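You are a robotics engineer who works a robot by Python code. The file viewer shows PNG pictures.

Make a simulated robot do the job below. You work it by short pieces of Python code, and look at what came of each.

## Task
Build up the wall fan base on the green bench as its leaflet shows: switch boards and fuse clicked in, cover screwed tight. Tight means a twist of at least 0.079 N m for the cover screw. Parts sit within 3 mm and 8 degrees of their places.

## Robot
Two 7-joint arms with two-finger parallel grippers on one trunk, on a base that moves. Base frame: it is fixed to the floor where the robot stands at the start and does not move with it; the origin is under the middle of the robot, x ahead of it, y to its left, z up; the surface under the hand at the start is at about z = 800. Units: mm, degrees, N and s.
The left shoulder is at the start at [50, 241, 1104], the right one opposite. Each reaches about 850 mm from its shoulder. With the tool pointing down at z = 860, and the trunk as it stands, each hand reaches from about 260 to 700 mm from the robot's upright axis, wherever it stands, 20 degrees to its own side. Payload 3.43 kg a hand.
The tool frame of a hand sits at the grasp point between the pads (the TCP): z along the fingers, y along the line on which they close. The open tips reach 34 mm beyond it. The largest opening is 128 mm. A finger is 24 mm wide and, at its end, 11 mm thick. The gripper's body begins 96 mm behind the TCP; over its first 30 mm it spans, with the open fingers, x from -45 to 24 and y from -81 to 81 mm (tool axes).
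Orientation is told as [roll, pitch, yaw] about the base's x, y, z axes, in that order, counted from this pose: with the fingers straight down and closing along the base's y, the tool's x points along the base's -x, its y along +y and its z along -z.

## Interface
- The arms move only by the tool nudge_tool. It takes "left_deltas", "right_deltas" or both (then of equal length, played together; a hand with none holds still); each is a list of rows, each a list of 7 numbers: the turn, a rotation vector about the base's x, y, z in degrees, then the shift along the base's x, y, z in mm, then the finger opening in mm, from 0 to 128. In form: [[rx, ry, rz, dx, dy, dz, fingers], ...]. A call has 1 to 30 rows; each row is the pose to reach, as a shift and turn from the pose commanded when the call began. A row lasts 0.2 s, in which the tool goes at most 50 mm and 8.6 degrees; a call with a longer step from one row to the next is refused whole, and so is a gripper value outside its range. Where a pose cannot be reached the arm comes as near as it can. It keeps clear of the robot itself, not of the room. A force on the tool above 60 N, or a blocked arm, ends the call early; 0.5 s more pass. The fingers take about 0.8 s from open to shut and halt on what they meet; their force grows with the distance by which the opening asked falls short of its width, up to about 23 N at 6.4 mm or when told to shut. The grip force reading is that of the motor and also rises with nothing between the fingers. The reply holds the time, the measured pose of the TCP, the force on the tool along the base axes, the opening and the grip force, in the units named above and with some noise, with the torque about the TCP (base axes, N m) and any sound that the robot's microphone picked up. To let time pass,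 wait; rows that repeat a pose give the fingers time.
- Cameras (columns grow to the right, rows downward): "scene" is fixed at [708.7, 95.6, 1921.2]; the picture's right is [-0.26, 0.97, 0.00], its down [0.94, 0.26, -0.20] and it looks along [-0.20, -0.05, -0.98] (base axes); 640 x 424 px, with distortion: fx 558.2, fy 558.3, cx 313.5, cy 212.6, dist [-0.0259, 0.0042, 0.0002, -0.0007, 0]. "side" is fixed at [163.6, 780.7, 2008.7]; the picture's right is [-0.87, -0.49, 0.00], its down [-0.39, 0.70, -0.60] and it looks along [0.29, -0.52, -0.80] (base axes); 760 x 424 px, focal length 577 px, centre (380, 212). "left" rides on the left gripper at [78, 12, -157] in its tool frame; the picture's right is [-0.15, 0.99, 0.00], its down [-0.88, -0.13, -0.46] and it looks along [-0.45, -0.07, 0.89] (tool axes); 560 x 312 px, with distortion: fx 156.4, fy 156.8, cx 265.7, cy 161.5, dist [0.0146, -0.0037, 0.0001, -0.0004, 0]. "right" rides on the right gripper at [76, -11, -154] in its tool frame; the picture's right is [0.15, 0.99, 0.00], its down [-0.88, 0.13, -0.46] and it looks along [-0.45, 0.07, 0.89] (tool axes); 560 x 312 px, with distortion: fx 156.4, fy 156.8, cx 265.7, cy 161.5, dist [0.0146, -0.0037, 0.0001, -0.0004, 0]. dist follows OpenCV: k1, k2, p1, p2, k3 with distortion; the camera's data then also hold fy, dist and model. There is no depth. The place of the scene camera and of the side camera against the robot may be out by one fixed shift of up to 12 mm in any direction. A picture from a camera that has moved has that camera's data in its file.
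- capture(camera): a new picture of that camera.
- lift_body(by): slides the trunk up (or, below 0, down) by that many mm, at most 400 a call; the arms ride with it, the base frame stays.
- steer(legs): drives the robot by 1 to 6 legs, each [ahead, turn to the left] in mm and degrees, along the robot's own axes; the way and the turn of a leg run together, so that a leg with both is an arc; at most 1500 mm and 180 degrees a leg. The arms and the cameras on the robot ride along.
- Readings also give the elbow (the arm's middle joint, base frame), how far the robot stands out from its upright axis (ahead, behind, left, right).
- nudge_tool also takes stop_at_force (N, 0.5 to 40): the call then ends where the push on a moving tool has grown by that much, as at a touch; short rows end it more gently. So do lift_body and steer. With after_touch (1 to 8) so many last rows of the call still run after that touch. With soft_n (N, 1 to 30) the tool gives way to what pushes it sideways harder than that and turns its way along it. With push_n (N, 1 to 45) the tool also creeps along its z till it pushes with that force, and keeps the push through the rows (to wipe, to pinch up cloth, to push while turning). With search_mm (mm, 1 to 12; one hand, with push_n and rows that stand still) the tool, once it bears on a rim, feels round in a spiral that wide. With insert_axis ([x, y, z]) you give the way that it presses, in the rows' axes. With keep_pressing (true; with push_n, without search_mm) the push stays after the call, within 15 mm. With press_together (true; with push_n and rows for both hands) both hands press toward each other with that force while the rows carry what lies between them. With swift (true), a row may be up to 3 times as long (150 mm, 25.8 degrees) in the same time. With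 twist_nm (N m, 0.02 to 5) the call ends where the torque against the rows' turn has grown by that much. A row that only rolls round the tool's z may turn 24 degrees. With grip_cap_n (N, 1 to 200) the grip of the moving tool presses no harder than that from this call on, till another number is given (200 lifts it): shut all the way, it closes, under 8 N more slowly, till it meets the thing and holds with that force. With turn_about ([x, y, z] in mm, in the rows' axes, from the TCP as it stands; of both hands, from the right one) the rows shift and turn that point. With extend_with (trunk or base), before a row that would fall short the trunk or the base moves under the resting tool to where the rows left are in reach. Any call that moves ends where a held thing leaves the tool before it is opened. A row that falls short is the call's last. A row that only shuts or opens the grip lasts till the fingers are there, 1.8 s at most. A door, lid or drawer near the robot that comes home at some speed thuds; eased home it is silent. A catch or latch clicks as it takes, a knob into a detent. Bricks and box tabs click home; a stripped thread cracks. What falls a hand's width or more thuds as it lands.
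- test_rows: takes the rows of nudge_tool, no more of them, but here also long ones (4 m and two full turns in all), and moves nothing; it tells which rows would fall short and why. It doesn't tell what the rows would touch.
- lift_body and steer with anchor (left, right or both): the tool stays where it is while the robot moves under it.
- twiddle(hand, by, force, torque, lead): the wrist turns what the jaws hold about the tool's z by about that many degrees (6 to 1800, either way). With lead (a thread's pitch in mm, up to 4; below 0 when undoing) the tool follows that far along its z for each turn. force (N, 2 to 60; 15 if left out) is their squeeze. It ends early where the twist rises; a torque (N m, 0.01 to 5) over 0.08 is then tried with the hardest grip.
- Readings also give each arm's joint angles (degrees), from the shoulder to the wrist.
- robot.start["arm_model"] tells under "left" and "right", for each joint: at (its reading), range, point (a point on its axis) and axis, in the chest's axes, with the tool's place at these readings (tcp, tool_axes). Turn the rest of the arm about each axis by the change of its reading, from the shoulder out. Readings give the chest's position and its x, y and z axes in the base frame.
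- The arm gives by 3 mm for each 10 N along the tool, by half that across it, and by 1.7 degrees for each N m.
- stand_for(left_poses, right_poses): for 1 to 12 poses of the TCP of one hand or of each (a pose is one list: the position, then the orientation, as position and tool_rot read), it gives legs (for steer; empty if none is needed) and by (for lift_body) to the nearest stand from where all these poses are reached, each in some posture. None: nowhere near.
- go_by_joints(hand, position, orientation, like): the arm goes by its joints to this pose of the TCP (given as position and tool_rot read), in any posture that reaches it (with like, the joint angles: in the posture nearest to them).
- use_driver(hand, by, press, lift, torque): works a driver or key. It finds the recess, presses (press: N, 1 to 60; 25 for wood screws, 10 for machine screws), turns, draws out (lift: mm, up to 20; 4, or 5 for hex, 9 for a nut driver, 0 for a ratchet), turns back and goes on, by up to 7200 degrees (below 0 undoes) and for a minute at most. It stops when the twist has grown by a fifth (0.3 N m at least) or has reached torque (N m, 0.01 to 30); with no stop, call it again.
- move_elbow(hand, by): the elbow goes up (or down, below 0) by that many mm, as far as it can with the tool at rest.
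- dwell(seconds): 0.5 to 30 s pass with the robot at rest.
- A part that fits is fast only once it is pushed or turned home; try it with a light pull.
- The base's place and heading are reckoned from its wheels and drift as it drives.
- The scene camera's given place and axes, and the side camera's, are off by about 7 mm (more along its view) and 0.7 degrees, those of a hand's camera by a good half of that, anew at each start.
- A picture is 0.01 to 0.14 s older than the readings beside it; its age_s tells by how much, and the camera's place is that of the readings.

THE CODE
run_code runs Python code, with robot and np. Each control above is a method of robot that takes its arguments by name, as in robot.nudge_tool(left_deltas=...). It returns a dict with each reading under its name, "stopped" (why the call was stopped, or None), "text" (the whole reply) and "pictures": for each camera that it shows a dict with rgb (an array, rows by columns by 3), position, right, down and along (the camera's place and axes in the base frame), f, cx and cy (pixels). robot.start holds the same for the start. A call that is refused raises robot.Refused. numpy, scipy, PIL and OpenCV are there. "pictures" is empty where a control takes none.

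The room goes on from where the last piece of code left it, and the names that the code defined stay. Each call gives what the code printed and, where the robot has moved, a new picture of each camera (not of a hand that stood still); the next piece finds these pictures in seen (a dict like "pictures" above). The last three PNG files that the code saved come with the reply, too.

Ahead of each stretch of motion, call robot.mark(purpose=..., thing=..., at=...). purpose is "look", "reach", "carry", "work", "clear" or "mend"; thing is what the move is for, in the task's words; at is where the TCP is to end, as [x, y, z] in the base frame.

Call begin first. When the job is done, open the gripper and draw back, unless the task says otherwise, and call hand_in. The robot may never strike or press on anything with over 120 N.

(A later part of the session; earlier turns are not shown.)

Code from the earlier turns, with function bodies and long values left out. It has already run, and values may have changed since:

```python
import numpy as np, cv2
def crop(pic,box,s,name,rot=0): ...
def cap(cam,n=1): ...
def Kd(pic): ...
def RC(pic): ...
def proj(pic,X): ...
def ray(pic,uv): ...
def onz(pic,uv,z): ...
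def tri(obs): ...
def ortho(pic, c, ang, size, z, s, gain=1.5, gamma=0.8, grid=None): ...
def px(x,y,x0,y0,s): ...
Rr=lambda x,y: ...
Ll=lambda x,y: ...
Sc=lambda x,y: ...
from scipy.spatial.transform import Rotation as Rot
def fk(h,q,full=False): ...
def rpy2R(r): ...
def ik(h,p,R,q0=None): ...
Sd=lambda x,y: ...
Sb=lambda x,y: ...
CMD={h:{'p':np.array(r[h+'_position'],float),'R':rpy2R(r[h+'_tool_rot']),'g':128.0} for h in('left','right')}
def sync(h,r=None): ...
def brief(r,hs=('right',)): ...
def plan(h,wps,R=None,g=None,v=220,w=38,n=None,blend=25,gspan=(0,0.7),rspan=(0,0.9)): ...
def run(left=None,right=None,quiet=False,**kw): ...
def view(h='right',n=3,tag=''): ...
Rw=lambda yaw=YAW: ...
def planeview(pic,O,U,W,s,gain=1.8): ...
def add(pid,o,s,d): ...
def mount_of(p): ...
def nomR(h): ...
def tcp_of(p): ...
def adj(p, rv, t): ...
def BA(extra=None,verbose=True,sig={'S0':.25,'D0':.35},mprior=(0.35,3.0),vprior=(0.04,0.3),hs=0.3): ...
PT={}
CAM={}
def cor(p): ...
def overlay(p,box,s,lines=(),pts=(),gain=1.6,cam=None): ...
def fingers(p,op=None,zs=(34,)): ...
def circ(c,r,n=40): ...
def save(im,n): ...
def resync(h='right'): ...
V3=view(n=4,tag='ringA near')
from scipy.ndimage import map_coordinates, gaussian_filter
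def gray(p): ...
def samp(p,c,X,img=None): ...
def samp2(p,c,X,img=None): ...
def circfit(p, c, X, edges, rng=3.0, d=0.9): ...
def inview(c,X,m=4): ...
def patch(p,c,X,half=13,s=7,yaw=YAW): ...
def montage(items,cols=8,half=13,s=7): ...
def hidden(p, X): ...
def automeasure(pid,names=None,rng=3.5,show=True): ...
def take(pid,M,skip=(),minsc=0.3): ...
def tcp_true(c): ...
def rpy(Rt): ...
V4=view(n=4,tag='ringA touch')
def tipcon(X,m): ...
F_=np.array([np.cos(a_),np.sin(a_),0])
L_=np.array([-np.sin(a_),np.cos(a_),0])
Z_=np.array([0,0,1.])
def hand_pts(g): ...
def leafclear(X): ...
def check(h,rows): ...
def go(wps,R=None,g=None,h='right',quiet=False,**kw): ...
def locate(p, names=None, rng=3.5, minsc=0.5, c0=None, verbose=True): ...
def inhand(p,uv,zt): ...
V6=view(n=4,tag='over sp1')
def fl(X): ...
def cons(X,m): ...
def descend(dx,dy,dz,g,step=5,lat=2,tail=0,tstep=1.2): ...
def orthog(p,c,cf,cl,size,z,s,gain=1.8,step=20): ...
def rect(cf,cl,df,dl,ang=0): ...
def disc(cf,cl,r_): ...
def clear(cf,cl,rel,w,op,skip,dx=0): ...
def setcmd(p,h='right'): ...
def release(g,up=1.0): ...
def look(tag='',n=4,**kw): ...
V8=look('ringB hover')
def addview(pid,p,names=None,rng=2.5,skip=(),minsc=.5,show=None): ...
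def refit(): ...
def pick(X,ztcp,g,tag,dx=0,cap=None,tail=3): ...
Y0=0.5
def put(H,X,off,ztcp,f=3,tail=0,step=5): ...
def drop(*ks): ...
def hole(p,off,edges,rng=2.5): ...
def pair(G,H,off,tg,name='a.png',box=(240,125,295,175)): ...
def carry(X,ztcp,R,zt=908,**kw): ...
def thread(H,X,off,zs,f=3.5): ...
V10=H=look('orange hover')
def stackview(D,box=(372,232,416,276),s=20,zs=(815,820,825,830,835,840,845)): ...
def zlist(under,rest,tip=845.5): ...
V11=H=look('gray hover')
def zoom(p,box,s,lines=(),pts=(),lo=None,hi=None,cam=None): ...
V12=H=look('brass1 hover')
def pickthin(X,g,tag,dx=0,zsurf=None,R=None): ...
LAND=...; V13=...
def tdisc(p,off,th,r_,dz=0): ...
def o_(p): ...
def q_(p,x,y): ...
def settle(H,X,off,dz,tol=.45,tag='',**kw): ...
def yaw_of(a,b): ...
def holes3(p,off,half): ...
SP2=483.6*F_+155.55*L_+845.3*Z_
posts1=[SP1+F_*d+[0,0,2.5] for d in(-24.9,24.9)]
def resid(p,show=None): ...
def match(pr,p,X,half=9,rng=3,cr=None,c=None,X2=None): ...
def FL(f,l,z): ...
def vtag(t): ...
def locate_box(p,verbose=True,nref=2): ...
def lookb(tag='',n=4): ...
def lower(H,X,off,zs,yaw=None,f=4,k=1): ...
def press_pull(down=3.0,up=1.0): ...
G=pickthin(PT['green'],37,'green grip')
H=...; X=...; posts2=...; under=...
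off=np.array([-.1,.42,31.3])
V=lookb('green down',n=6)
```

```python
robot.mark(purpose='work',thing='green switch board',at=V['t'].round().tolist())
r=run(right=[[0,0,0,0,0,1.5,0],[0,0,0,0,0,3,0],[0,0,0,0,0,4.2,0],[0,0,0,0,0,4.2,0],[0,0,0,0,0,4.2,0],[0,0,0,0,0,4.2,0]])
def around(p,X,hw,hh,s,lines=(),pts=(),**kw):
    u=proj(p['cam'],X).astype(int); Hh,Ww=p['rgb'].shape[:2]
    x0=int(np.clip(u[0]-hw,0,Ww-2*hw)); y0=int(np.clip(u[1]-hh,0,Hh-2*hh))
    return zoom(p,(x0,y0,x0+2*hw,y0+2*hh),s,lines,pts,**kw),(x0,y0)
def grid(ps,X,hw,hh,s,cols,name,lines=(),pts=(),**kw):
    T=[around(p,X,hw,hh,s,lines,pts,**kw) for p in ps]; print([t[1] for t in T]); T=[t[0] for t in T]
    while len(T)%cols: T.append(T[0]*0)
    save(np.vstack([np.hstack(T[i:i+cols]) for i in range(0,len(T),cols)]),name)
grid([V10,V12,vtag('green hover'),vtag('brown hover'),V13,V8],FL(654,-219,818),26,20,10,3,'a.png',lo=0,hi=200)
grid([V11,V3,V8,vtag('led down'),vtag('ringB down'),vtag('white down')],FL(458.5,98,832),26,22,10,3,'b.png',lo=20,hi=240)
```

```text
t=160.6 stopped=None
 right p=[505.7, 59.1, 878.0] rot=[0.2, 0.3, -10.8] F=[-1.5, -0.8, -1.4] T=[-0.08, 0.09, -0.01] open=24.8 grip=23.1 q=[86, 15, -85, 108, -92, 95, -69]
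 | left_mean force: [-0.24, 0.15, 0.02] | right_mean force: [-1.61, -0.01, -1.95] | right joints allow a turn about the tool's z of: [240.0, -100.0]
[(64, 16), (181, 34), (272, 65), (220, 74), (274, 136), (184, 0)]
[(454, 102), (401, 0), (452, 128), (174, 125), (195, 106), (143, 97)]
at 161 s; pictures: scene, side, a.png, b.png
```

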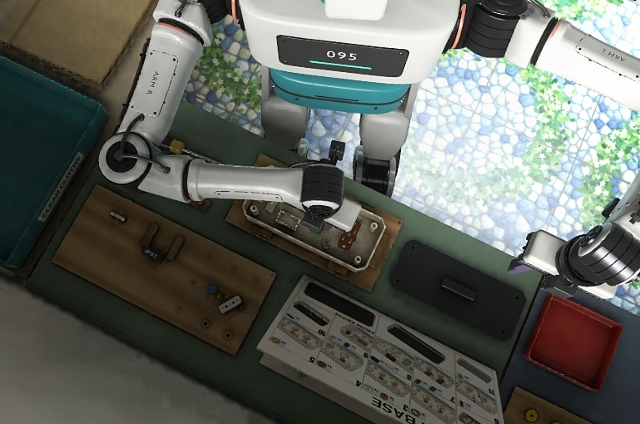

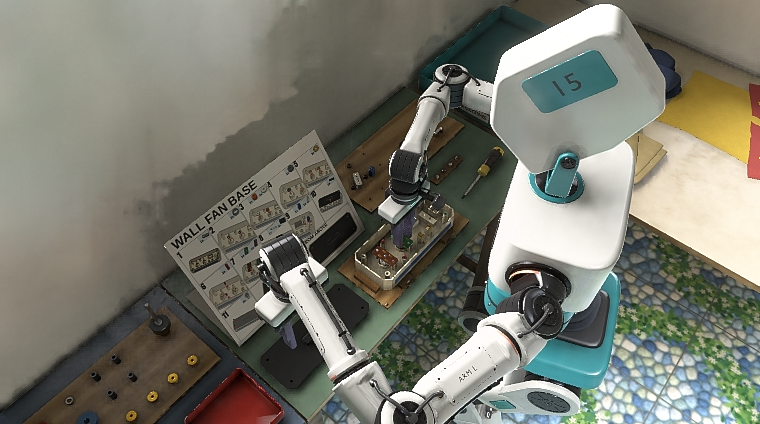

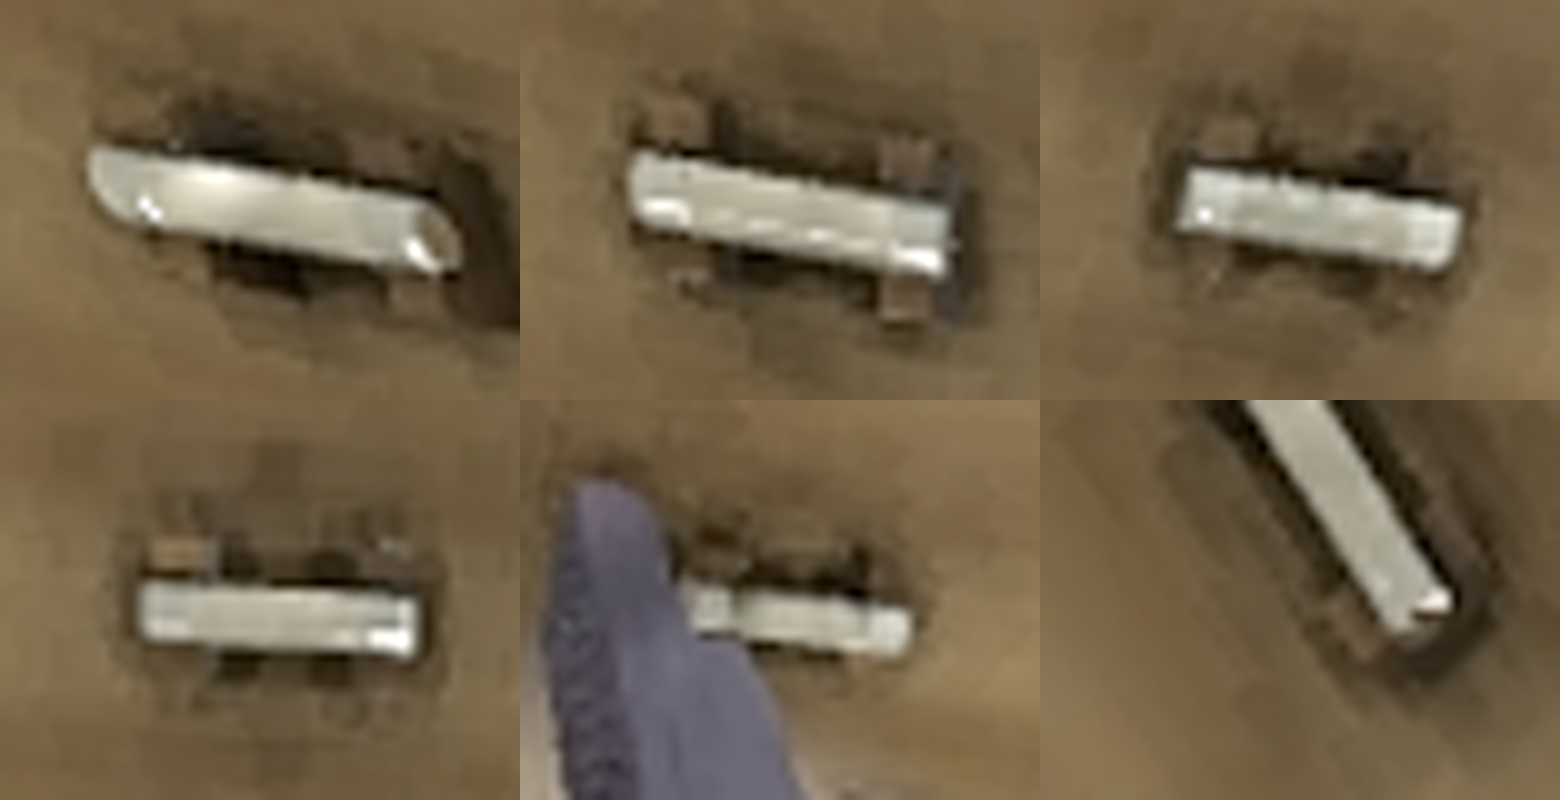

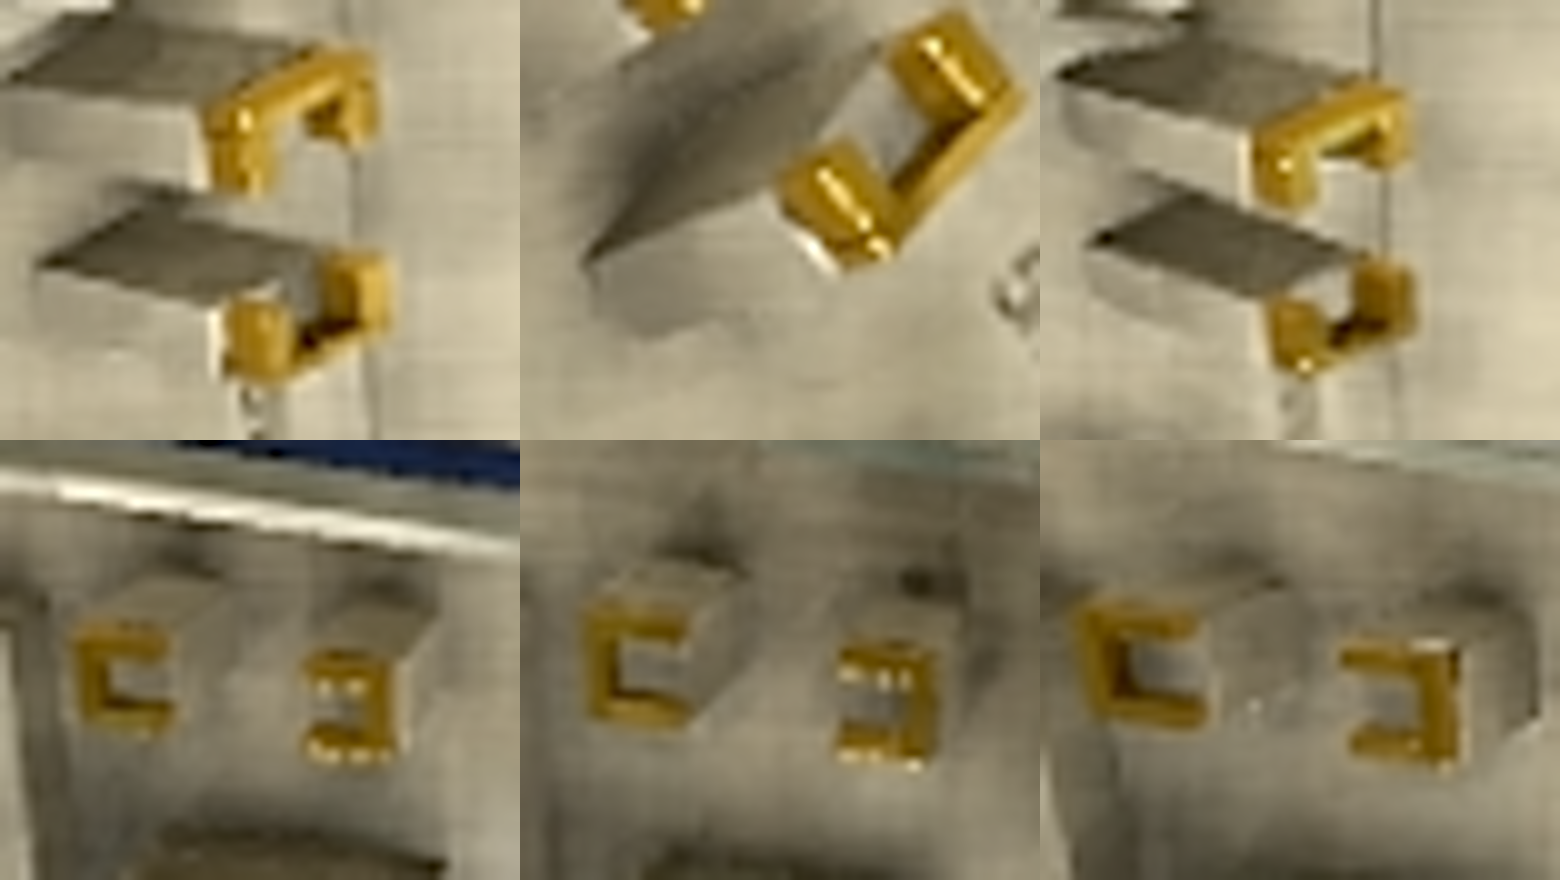

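```python
GH,BH=vtag('green hover'),vtag('brown hover'); WD,RD_=vtag('white down'),vtag('ringB down')
def T_(*a):
    X,e=tri([(p['cam'],px(x,y,*o,10)) for p,o,x,y in a]); print(fl(X).round(1),np.round(e,1).tolist()); return X
fR=T_((V12,(181,34),112,186),(GH,(272,65),143,198),(BH,(220,74),140,210),(V10,(64,16),108,183))
fLf=T_((V12,(181,34),430,243),(GH,(272,65),420,240),(BH,(220,74),418,228),(V10,(64,16),440,237),(V13,(274,136),390,232),(V8,(184,0),385,215))
T_((V12,(181,34),385,303),(V10,(64,16),415,297),(V8,(184,0),310,225))
T_((V12,(181,34),152,117),(GH,(272,65),192,135),(BH,(220,74),180,152),(V10,(64,16),135,112))
print('clips')
T_((V11,(454,102),213,303),(V3,(401,0),258,180),(V8,(452,128),222,298))
T_((V11,(454,102),35,265),(V3,(401,0),65,262),(V8,(452,128),47,243))
T_((V11,(454,102),197,107),(V8,(452,128),210,122))
T_((V11,(454,102),372,52),(V8,(452,128),368,88),(WD,(143,97),32,158),(RD_,(195,106),62,165))
T_((V11,(454,102),392,328),(V3,(401,0),508,95),(V8,(452,128),380,333),(WD,(143,97),415,203),(RD_,(195,106),415,210))
def boxw(f0,f1,l0,l1,z): return np.array([FL(f,l,z) for f,l in[(f0,l0),(f1,l0),(f1,l1),(f0,l1),(f0,l0)]])
def cylw(A,B,r_):
    u=(B-A)/np.linalg.norm(B-A); v=np.cross(Z_,u); v/=np.linalg.norm(v); w=np.cross(u,v); a=np.linspace(0,2*np.pi,25)
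    ring=np.outer(np.cos(a),v)*r_+np.outer(np.sin(a),w)*r_; return [A+ring,B+ring]
grid([V10,V12,GH,BH,V13,V8],FL(654,-219,818),26,20,10,3,'a.png',lines=cylw(fR,fLf,3.2),lo=0,hi=200)
```

```text
[ 654.4 -234.1  819.2] [[0.4, 0.3], [-0.1, -0.4], [-0.0, 0.1], [-0.3, 0.1]]
[ 653.9 -201.   819.4] [[0.1, -0.1], [-0.3, -0.4], [-0.0, -0.3], [-0.6, -0.1], [-0.1, 0.3], [0.4, 1.3]]
[ 660.2 -206.3  817.6] [[0.0, -0.1], [0.0, 0.4], [0.2, -0.2]]
[ 647.6 -229.7  818.6] [[0.7, 0.3], [-0.0, 0.0], [-0.3, -0.2], [-0.4, 0.0]]
clips
[464.5 105.5 831.8] [[0.5, -0.0], [-0.0, 0.0], [-0.4, -0.0]]
[466.2 104.9 812.1] [[-0.1, -0.0], [0.0, -0.1], [0.0, 0.0]]
[459.6  80.3 827.2] [[0.4, -0.1], [-0.4, 0.0]]
[452.7  75.4 837.7] [[0.2, -0.2], [-0.2, 0.1], [-0.1, 0.1], [0.1, -0.1]]
[451.8 116.7 836.9] [[-0.1, -0.1], [0.8, 0.1], [-0.4, -0.5], [-0.8, 0.4], [0.8, -0.1]]
[(64, 16), (181, 34), (272, 65), (220, 74), (274, 136), (184, 0)]
at 161 s; pictures: a.png
```

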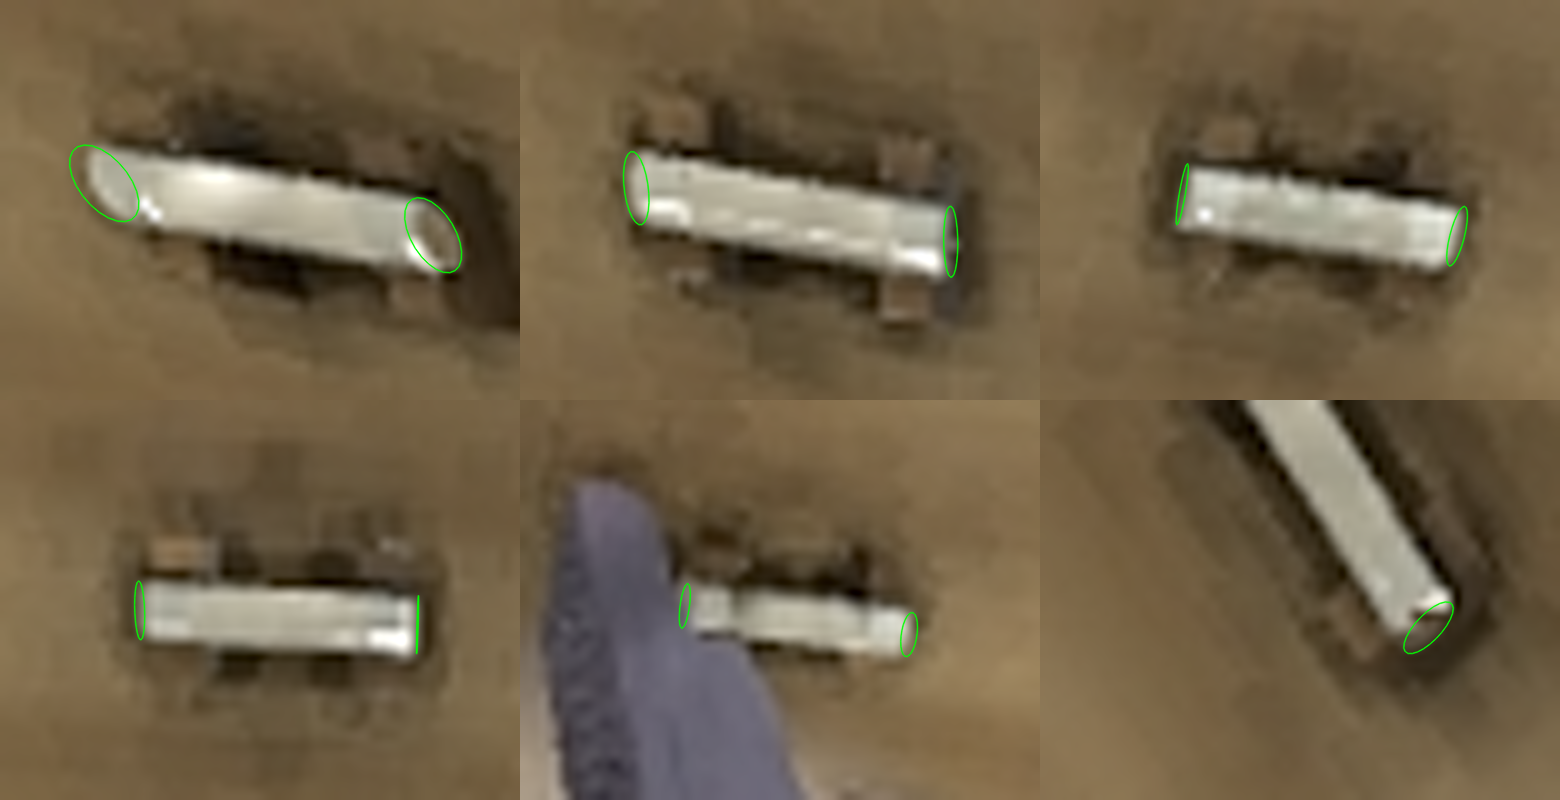

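```python
def clipmodel(fc=458.6,lc=97.0,zp=832,zc=835.3,hw=7.3,a=8.3,b=19.0):
    L=[]
    for sg in(1,-1):
        L.append((boxw(fc-hw,fc+hw,lc+sg*a,lc+sg*b,zp),(255,0,255)))
        L.append(boxw(fc-hw,fc-3.4,lc+sg*a,lc+sg*b,zc)); L.append(boxw(fc+3.4,fc+hw,lc+sg*a,lc+sg*b,zc)); L.append(boxw(fc-hw,fc+hw,lc+sg*16.6,lc+sg*b,zc))
    return L
grid([V11,V3,V8,V6,RD_,WD],FL(458.5,98,832),26,22,10,3,'b.png',lines=clipmodel(),lo=20,hi=240)
Q=[vtag(t) for t in('green down','brown down','orange down')]
T=[]
for p in (RD_,WD,Q[0],Q[2]):
    T.append(orthog(p,p['cam'],458.6,97,(60,34),835.3,12,gain=1.1,step=5))
save(np.vstack([np.hstack(T[:2]),np.hstack(T[2:])]),'a.png')
```

```text
[(454, 102), (401, 0), (452, 128), (160, 89), (195, 106), (143, 97)]
at 161 s; pictures: b.png, a.png
```

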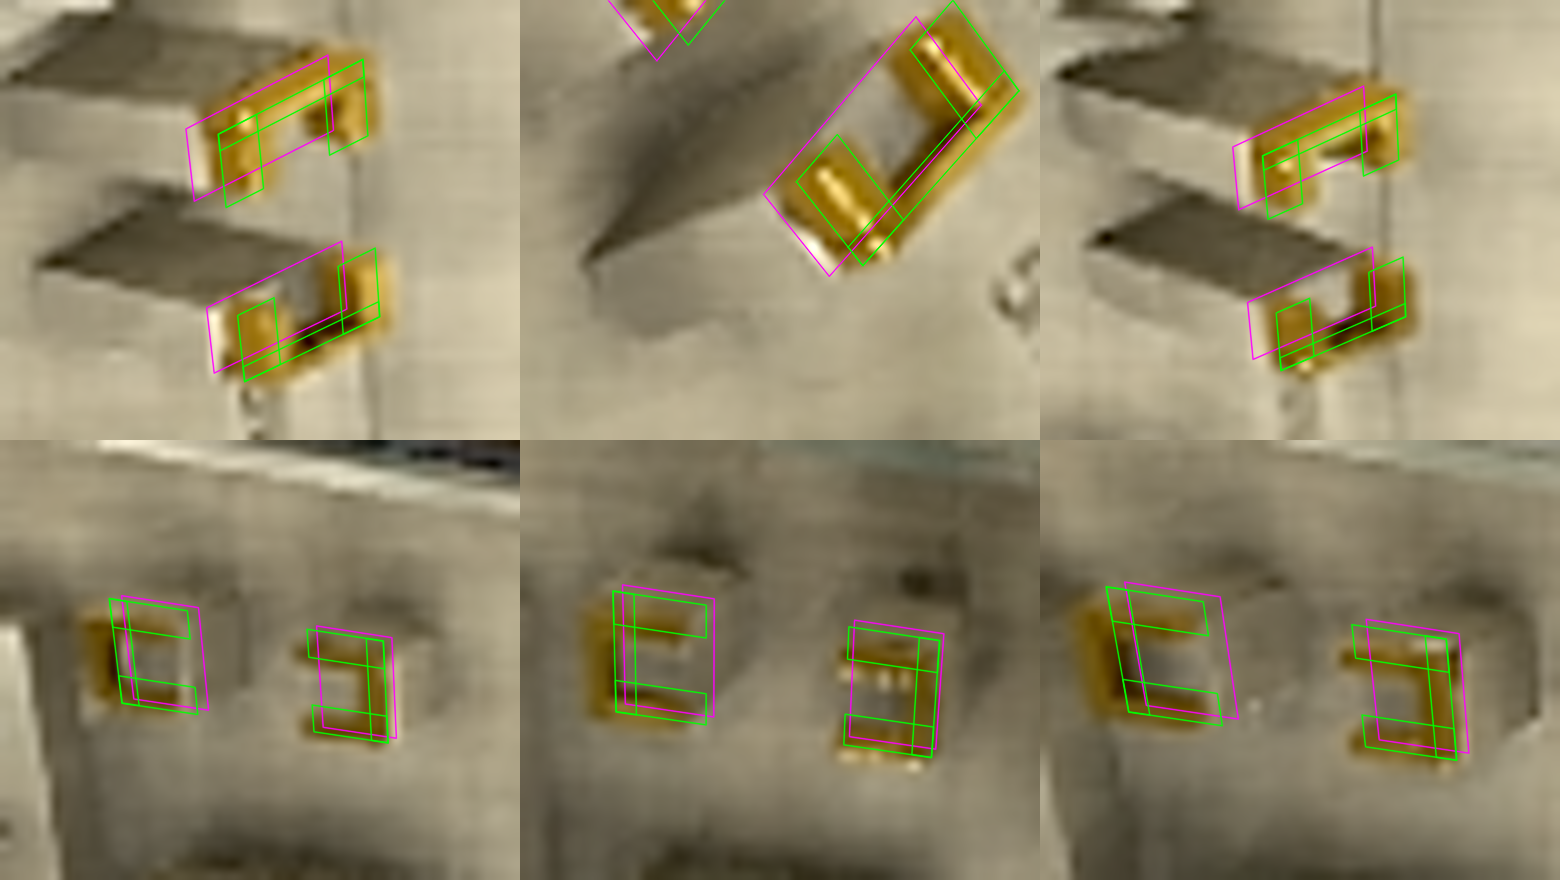

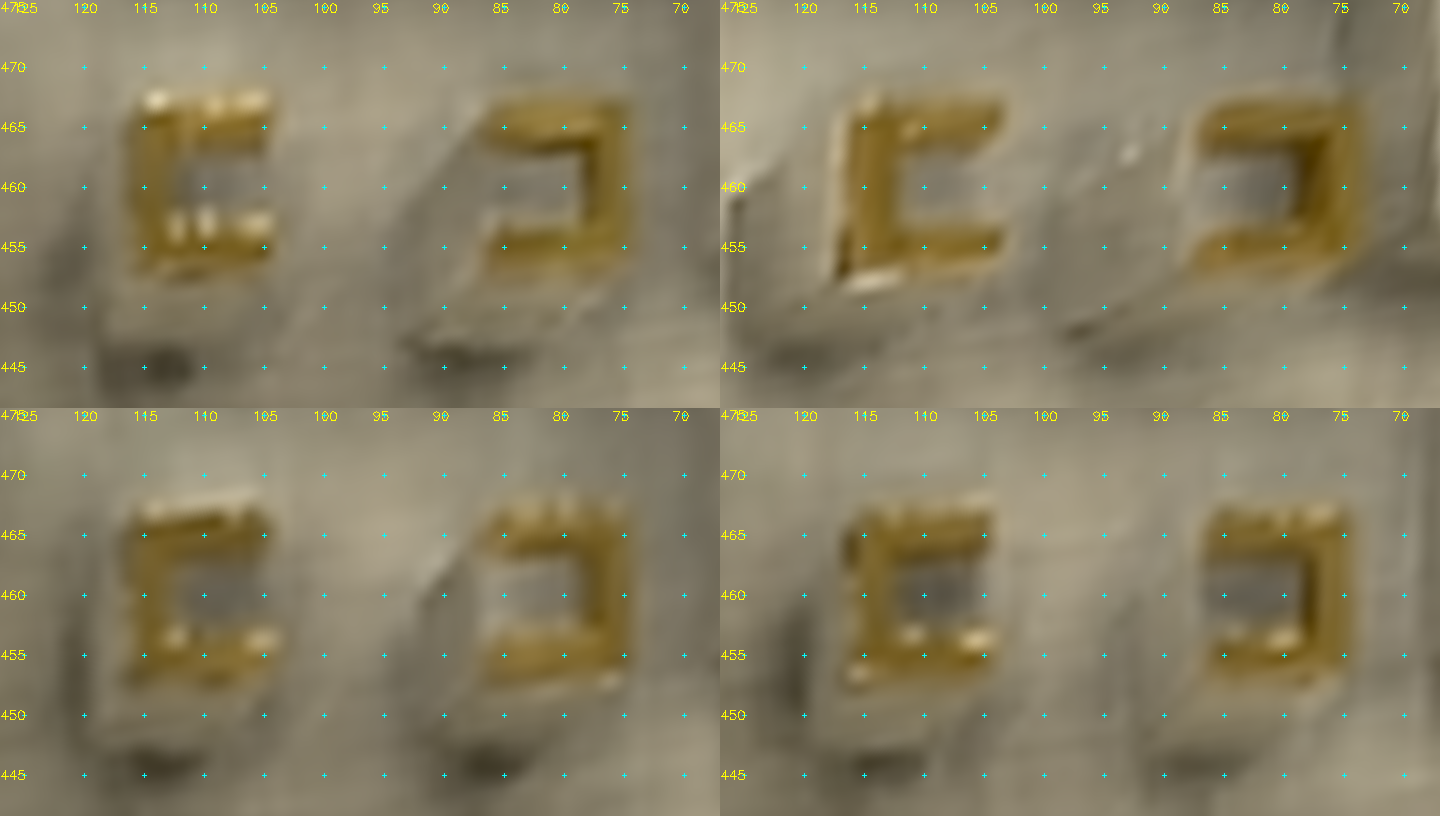

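```python
def render_boxes(p,boxes,bx,ss=6):
    W,H_=bx[2]-bx[0],bx[3]-bx[1]; m=np.zeros((H_*ss,W*ss),np.uint8)
    for C in boxes:
        u=(proj(p['cam'],C)+.5-bx[:2])*ss-.5
        cv2.fillConvexPoly(m,np.round(cv2.convexHull(u.astype(np.float32))[:,0]*16).astype(np.int32),255,cv2.LINE_AA,4)
    return cv2.resize(m.astype(np.float32)/255,(W,H_),interpolation=cv2.INTER_AREA)
def cub(f0,f1,l0,l1,z0,z1): return np.array([FL(f,l,z) for f in(f0,f1) for l in(l0,l1) for z in(z0,z1)])
def clipboxes(x):
    fc,lc,zp,zc,hw,gp,a,b,e=x; B=[]
    for sg in(1,-1):
        B+=[cub(fc-hw,fc-gp,lc+sg*a,lc+sg*b,zp,zc),cub(fc+gp,fc+hw,lc+sg*a,lc+sg*b,zp,zc),cub(fc-hw,fc+hw,lc+sg*e,lc+sg*b,zp,zc)]
    return B
data=[]
for p in(V11,V3,V8,V4,V6,RD_,WD,vtag('orange down'),vtag('green down')):
    u=proj(p['cam'],FL(459,96,834)).astype(int); bx=(max(u[0]-34,0),max(u[1]-26,0),u[0]+34,u[1]+26)
    a=p['rgbf'][bx[1]:bx[3],bx[0]:bx[2]]; y=(a[...,0]-a[...,2])/(a.sum(2)+10); bg=np.median(y); hi=np.percentile(y,98)
    data.append((p,bx,np.clip((y-bg)/(hi-bg),0,1)))
def res(x): return np.concatenate([(gaussian_filter(render_boxes(p,clipboxes(x),bx),.8)*.9-y).ravel() for p,bx,y in data])
x=np.array([459.5,95.7,832,836.3,7,3.4,9,20.5,17])
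for it in range(12):
    r0=res(x); J=np.array([(res(x+.15*e)-res(x-.15*e))/.3 for e in np.eye(9)]).T; x=x-np.linalg.lstsq(J,r0,rcond=None)[0]*.8
print(x.round(2),res(x).std()); CLIP=x
ln=[c[[0,2,6,4,0]] for c in clipboxes(x)]+[(c[[1,3,7,5,1]],(255,0,255)) for c in clipboxes(x)]
grid([V11,V3,V8,V6,RD_,WD],FL(458.5,98,832),26,22,10,3,'b.png',lines=ln,lo=20,hi=240)
```

```text
[459.57  95.48 833.94 837.57   6.56   3.61   9.32  20.47  17.39] 0.072905175
[(454, 102), (401, 0), (452, 128), (160, 89), (195, 106), (143, 97)]
at 161 s; pictures: b.png
```

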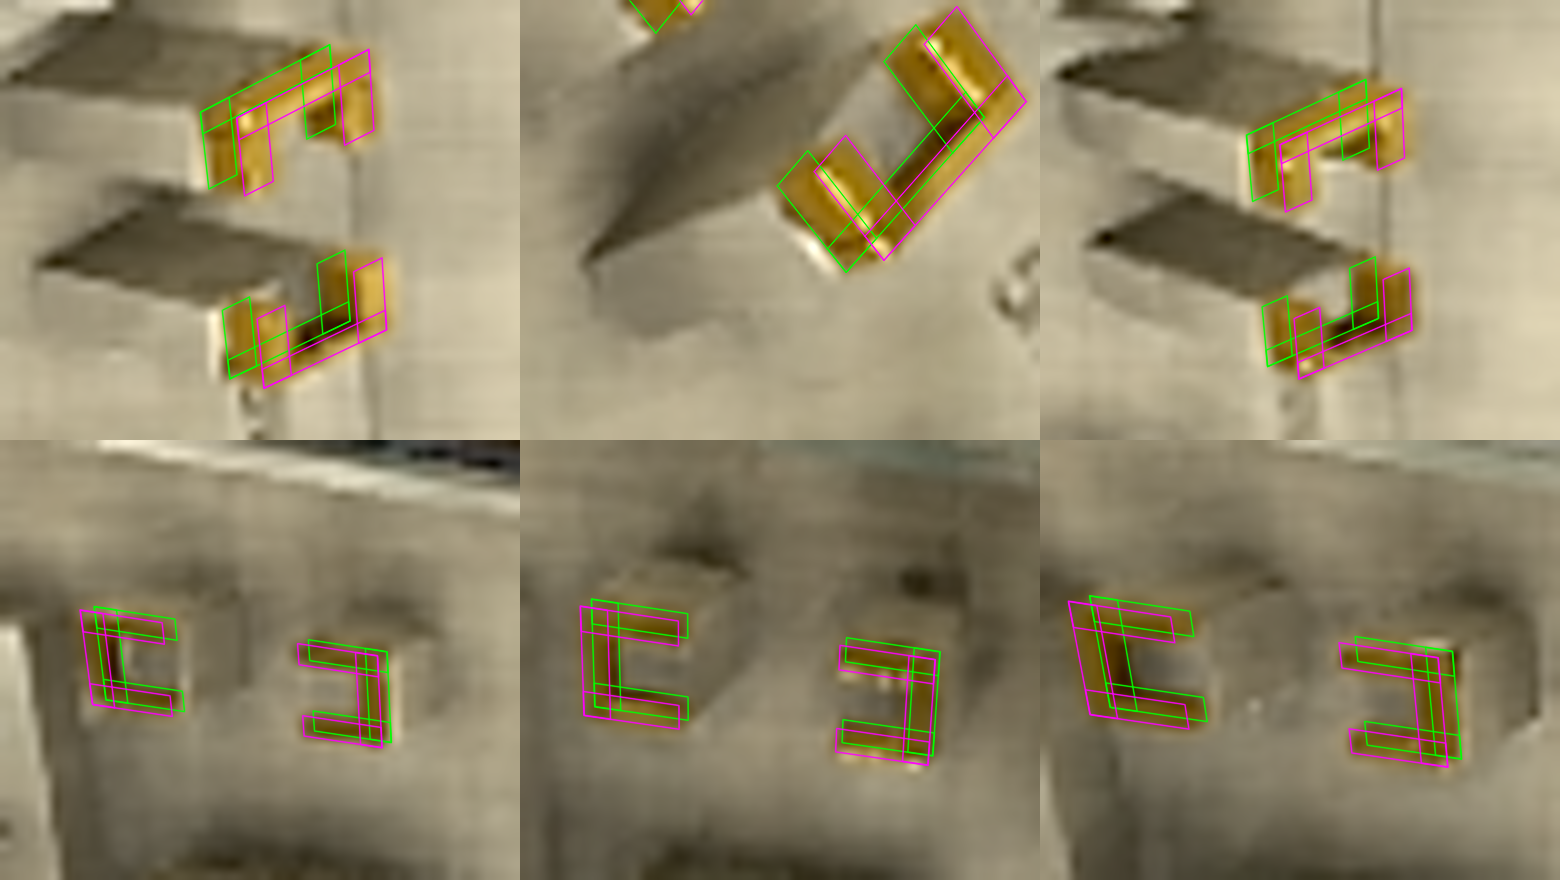

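```python
robot.mark(purpose='clear',thing='green switch board',at=[504,60,905])
run(right=[[0,0,0,0,0,-1.1,0],[0,0,0,0,0,-1.1,30],[0,0,0,0,0,-1.1,36],[0,0,0,0,0,-1.1,36]],quiet=True)
CMD['right']['p']=V['t'].copy()
FU=FL(654.15,-217.4,819.3)
robot.mark(purpose='reach',thing='fuse',at=[FU[0],FU[1],853])
carry(FU-Y0*L_,868,Rw(),g=42)
LAND+=['s1','s2','s3','s4']
H=look('fuse hover',n=6)
save(zoom(H,(225,115,310,180),14,fingers(H)+cylw(FU-16*L_,FU+16*L_,3.2),[],lo=0,hi=200),'a.png')
S=cap('scene',6); save(zoom(S,(290,200,370,260),12,cam=CAM['S0'],hi=200),'b.png')
```

```text
rows 15 leaflet clearance 83.9
t=165.7 stopped=None
 right p=[602.2, -341.5, 868.4] rot=[0.0, 0.0, -11.1] F=[0.0, -1.1, 0.3] T=[0.02, 0.02, 0.03] open=42.0 grip=0.1 q=[77, 79, -77, 108, -92, 91, -132]
 | right joints allow a turn about the tool's z of: [300.0, -40.0]
loc [ 601.89 -340.34  868.06] [  0.03  -0.05 -11.07] n 7 med 0.04 bad [] | read [ 602.  -341.3  869.4] cmd [ 600.6 -338.7  868. ]
at 166 s; pictures: scene, right, side, a.png, b.png
```

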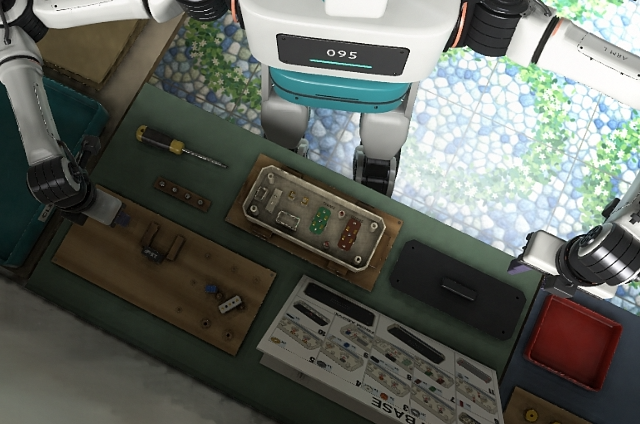

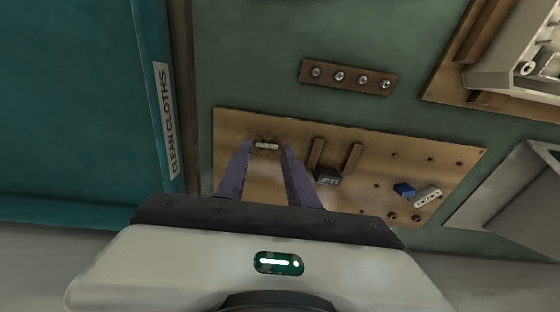

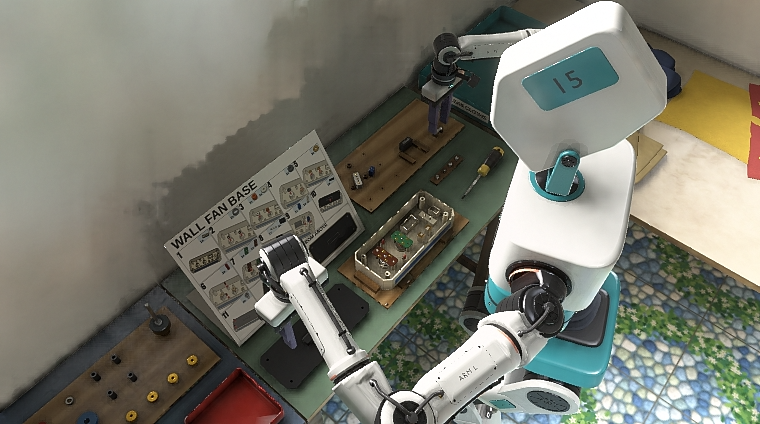

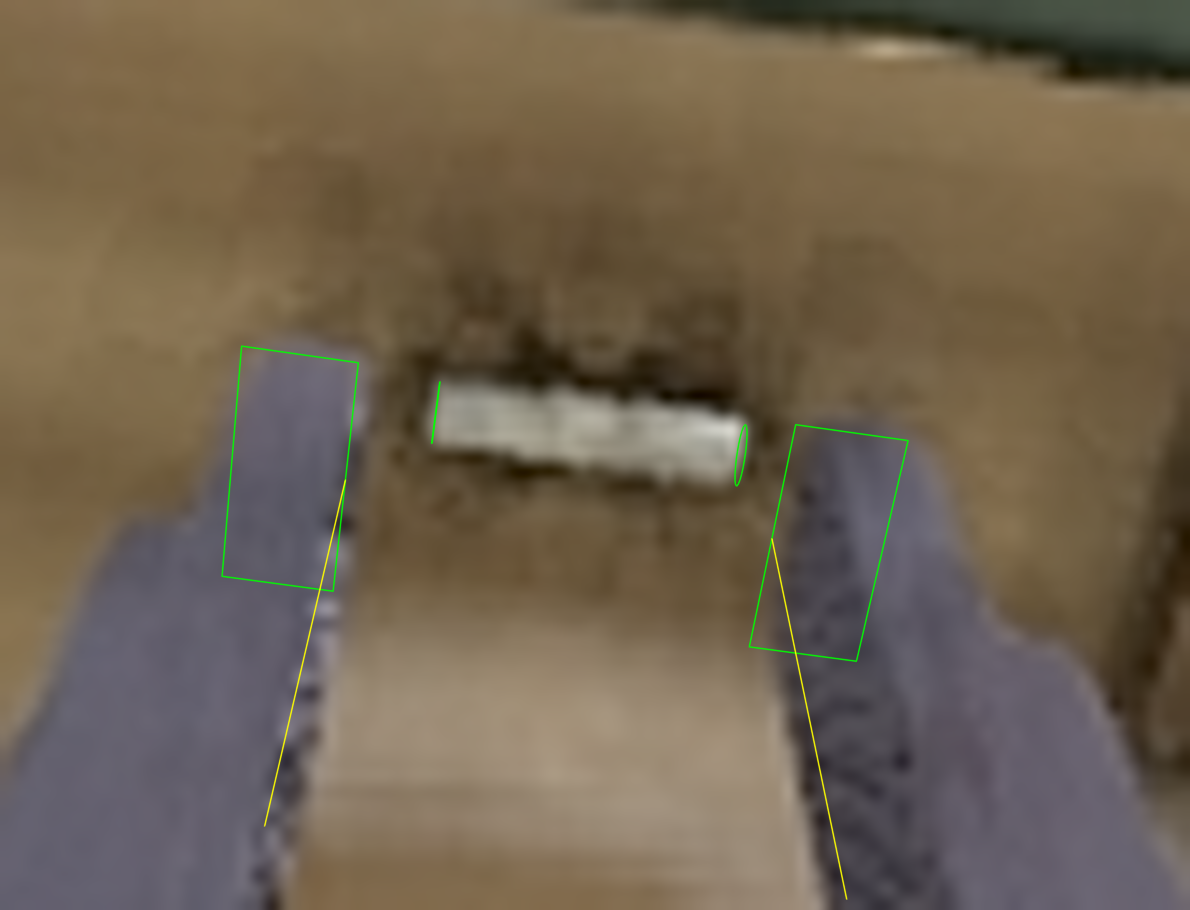

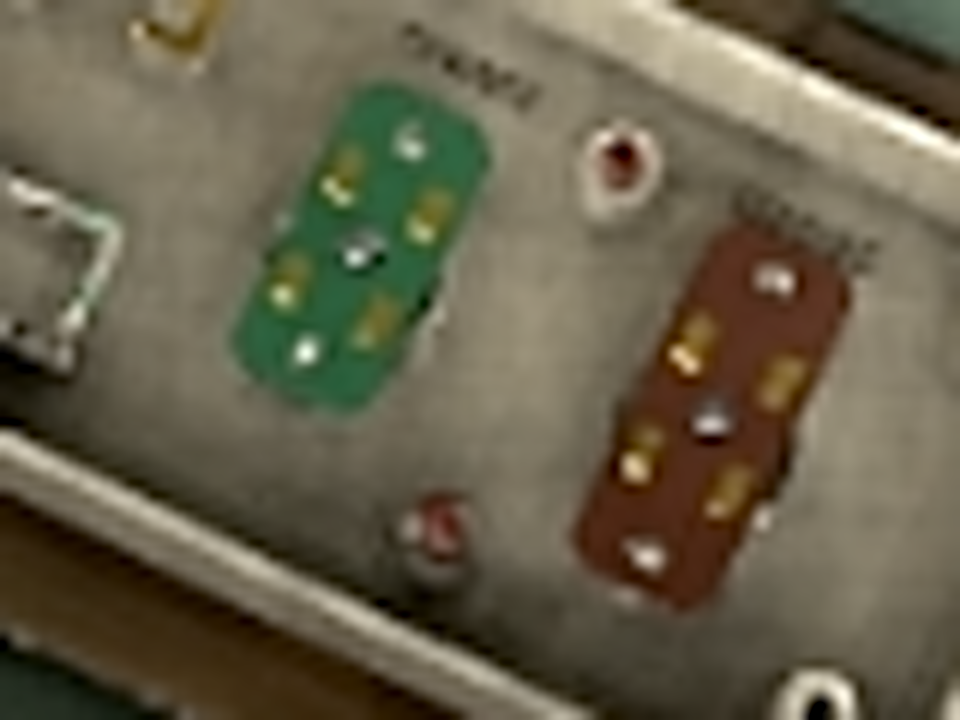

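```python
G=pick(FU-Y0*L_,853.2,42,'fuse grip',cap=14)
if G is not None and 28<G['open']<34:
    off=G['R'].T@(FU-G['t']); off[1]=Y0; print(off)
    CL=FL(459.57,95.55,836.9)
    X=CL-Rw(-10.9)@off
    robot.mark(purpose='carry',thing='fuse',at=X.round().tolist())
    carry(X,X[2]+8.5,Rw(-10.9),zt=908)
    H=lookb('fuse over clips',n=8)
    fw=lambda p,o: cylw(p['t']+p['R']@(o+[0,-16,0]),p['t']+p['R']@(o+[0,16,0]),3.2)
    bx=(243,128,291,172)
    save(np.hstack([zoom(G,bx,15,fw(G,off),lo=0,hi=200),zoom(H,bx,15,fw(H,off)+[(c[[1,3,7,5,1]],(255,0,255)) for c in clipboxes(CLIP)],lo=0,hi=240)]),'a.png')
    print('to go',fl(CL-H['t']-H['R']@off).round(2))
```

```text
t=168.5 stopped=None
 right p=[600.7, -338.2, 853.1] rot=[0.0, -0.1, -11.1] F=[0.1, 0.3, 1.1] T=[-0.01, 0.02, 0.01] open=31.2 grip=12.8 q=[75, 79, -78, 109, -93, 89, -131]
 | left_mean force: [0.23, -0.1, -0.08] | right_mean force: [-0.22, -0.04, 0.0] | right joints allow a turn about the tool's z of: [300.0, -40.0]
loc [ 600.46 -338.16  854.28] [  0.02  -0.14 -11.09] n 6 med 0.05 bad [] | read [ 601.2 -337.4  854.3] cmd [ 600.6 -338.7  853.2]
part in tool [-0.12 -0.54 34.98]
[-0.11886352  0.5        34.98195371]
rows 14 leaflet clearance 112.7
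t=171.7 stopped=None
 right p=[470.6, 6.3, 879.6] rot=[0.1, -0.1, -11.1] F=[-0.1, -0.7, -0.5] T=[0.01, 0.03, 0.02] open=31.2 grip=12.9 q=[85, 24, -85, 123, -92, 95, -62]
 | right joints allow a turn about the tool's z of: [230.0, -110.0]
locB [459.03  96.76 878.67] [  0.14  -0.1  -11.06] n 12 med 0.1 bad [] | read [460.   96.1 879.2] cmd [459.5  95.  880.4]
to go [ 0.35 -1.79 -6.79]
at 172 s; pictures: scene, right, side, a.png
```

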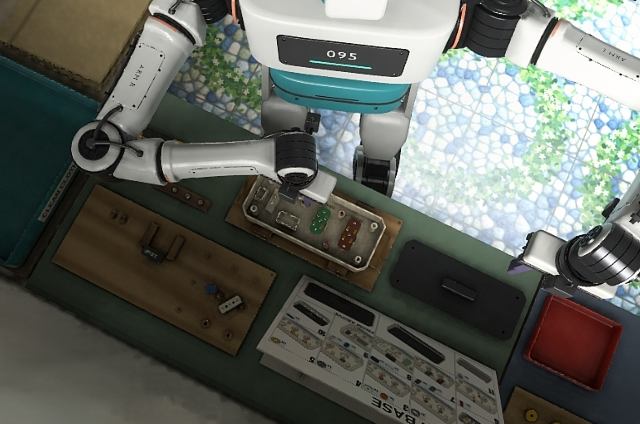

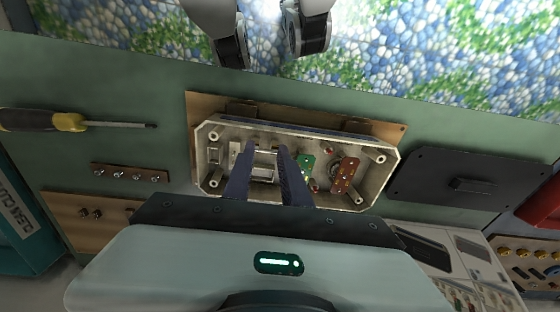

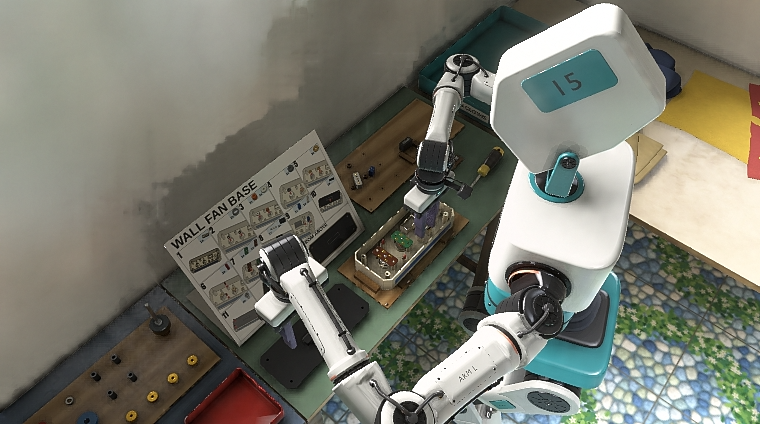

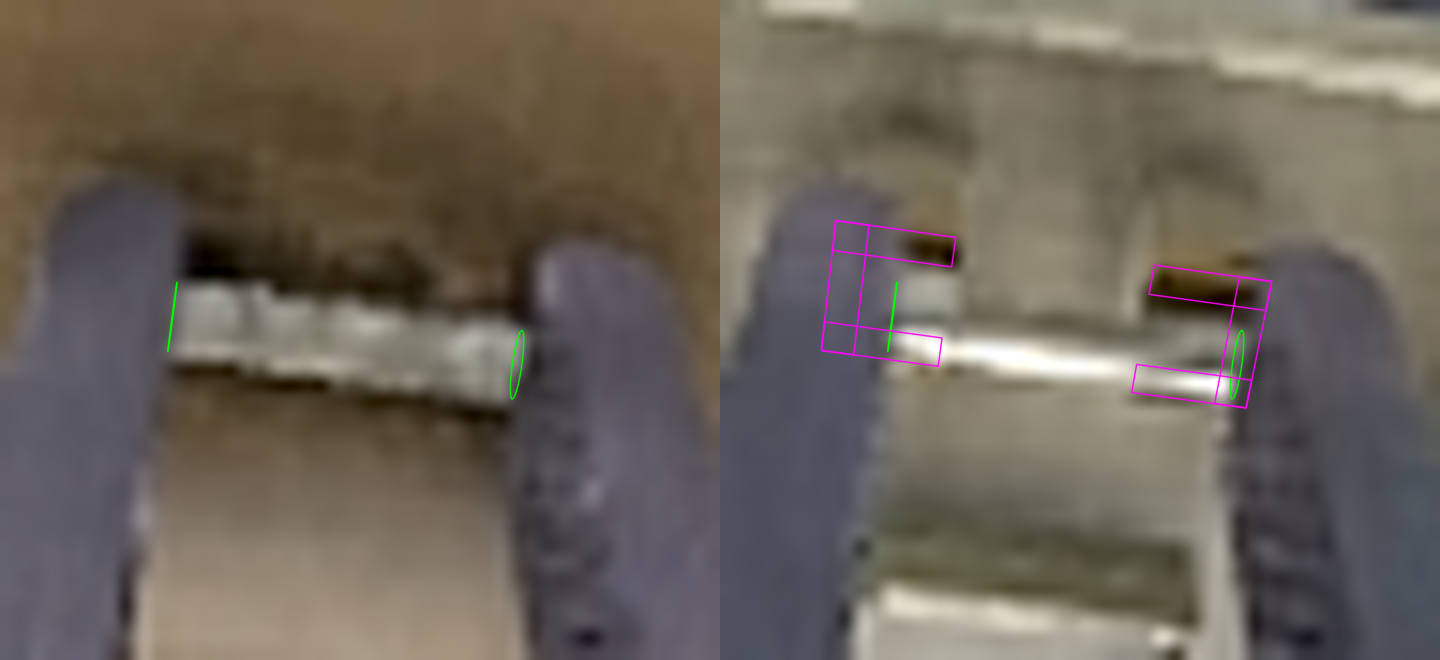

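```python
off=np.array([-.4,.55,off[2]])
def settleb(H,X,off,dz,yaw=None,tag=''):
    rz=0 if yaw is None else yaw-rpy(H['R'])[2]; Rn=Rot.from_euler('z',rz,degrees=True).as_matrix()@H['R']
    d=np.array(X)-H['t']-Rn@off
    run(right=[[0,0,rz,d[0],d[1],dz*.5,0],[0,0,rz,d[0],d[1],dz,0]],quiet=True)
    H=lookb(tag,n=6); print('left to go',fl(np.array(X)-H['t']-H['R']@off).round(2)); return H
H=settleb(H,CL,off,-1.6,yaw=-10.9)
d=CL-H['t']-H['R']@off
if np.linalg.norm(d[:2])<1.2:
    r=lower(H,CL,off,[836.9+off[2]+z for z in(4,3,2,1,0,-1,-2,-3,-4)],f=6,k=.6)
    V=lookb('fuse down',n=6); print('fuse centre',fl(V['t']+V['R']@off).round(2))
    save(zoom(V,bx,15,fw(V,off)+[(c[[1,3,7,5,1]],(255,0,255)) for c in clipboxes(CLIP)],lo=0,hi=240),'a.png')
```

```text
locB [458.83  94.89 877.95] [-1.000e-02 -9.000e-02 -1.112e+01] n 14 med 0.1 bad [] | read [460.   95.8 877.8] cmd [459.1  94.9 877.1]
left to go [ 0.28  0.12 -6.07]
corr [0.17 0.07] 0
t=174.4 stopped=stopped in row 7 (right hand): the force on the tool changed by as much as was asked; the commanded pose now lies on the row's line, as far along as the tool got
 right p=[469.0, 3.3, 875.2] rot=[0.1, 0.0, -11.1] F=[0.0, -0.2, 0.2] T=[0.0, -0.03, 0.02] open=31.2 grip=12.7 q=[85, 25, -85, 123, -92, 95, -63]
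 | right joints allow a turn about the tool's z of: [230.0, -110.0] | stopped in row 7 (right hand): the force on the tool changed by as much as was asked; the commanded pose now lies on the row's line, as far along as the tool got
locB [459.4   94.53 873.98] [  0.04  -0.11 -10.88] n 8 med 0.06 bad [] | read [459.7  93.3 873.8] cmd [459.8  92.7 875.2]
fuse centre [459.87  95.11 839.  ]
at 174 s; pictures: scene, right, side, a.png
```

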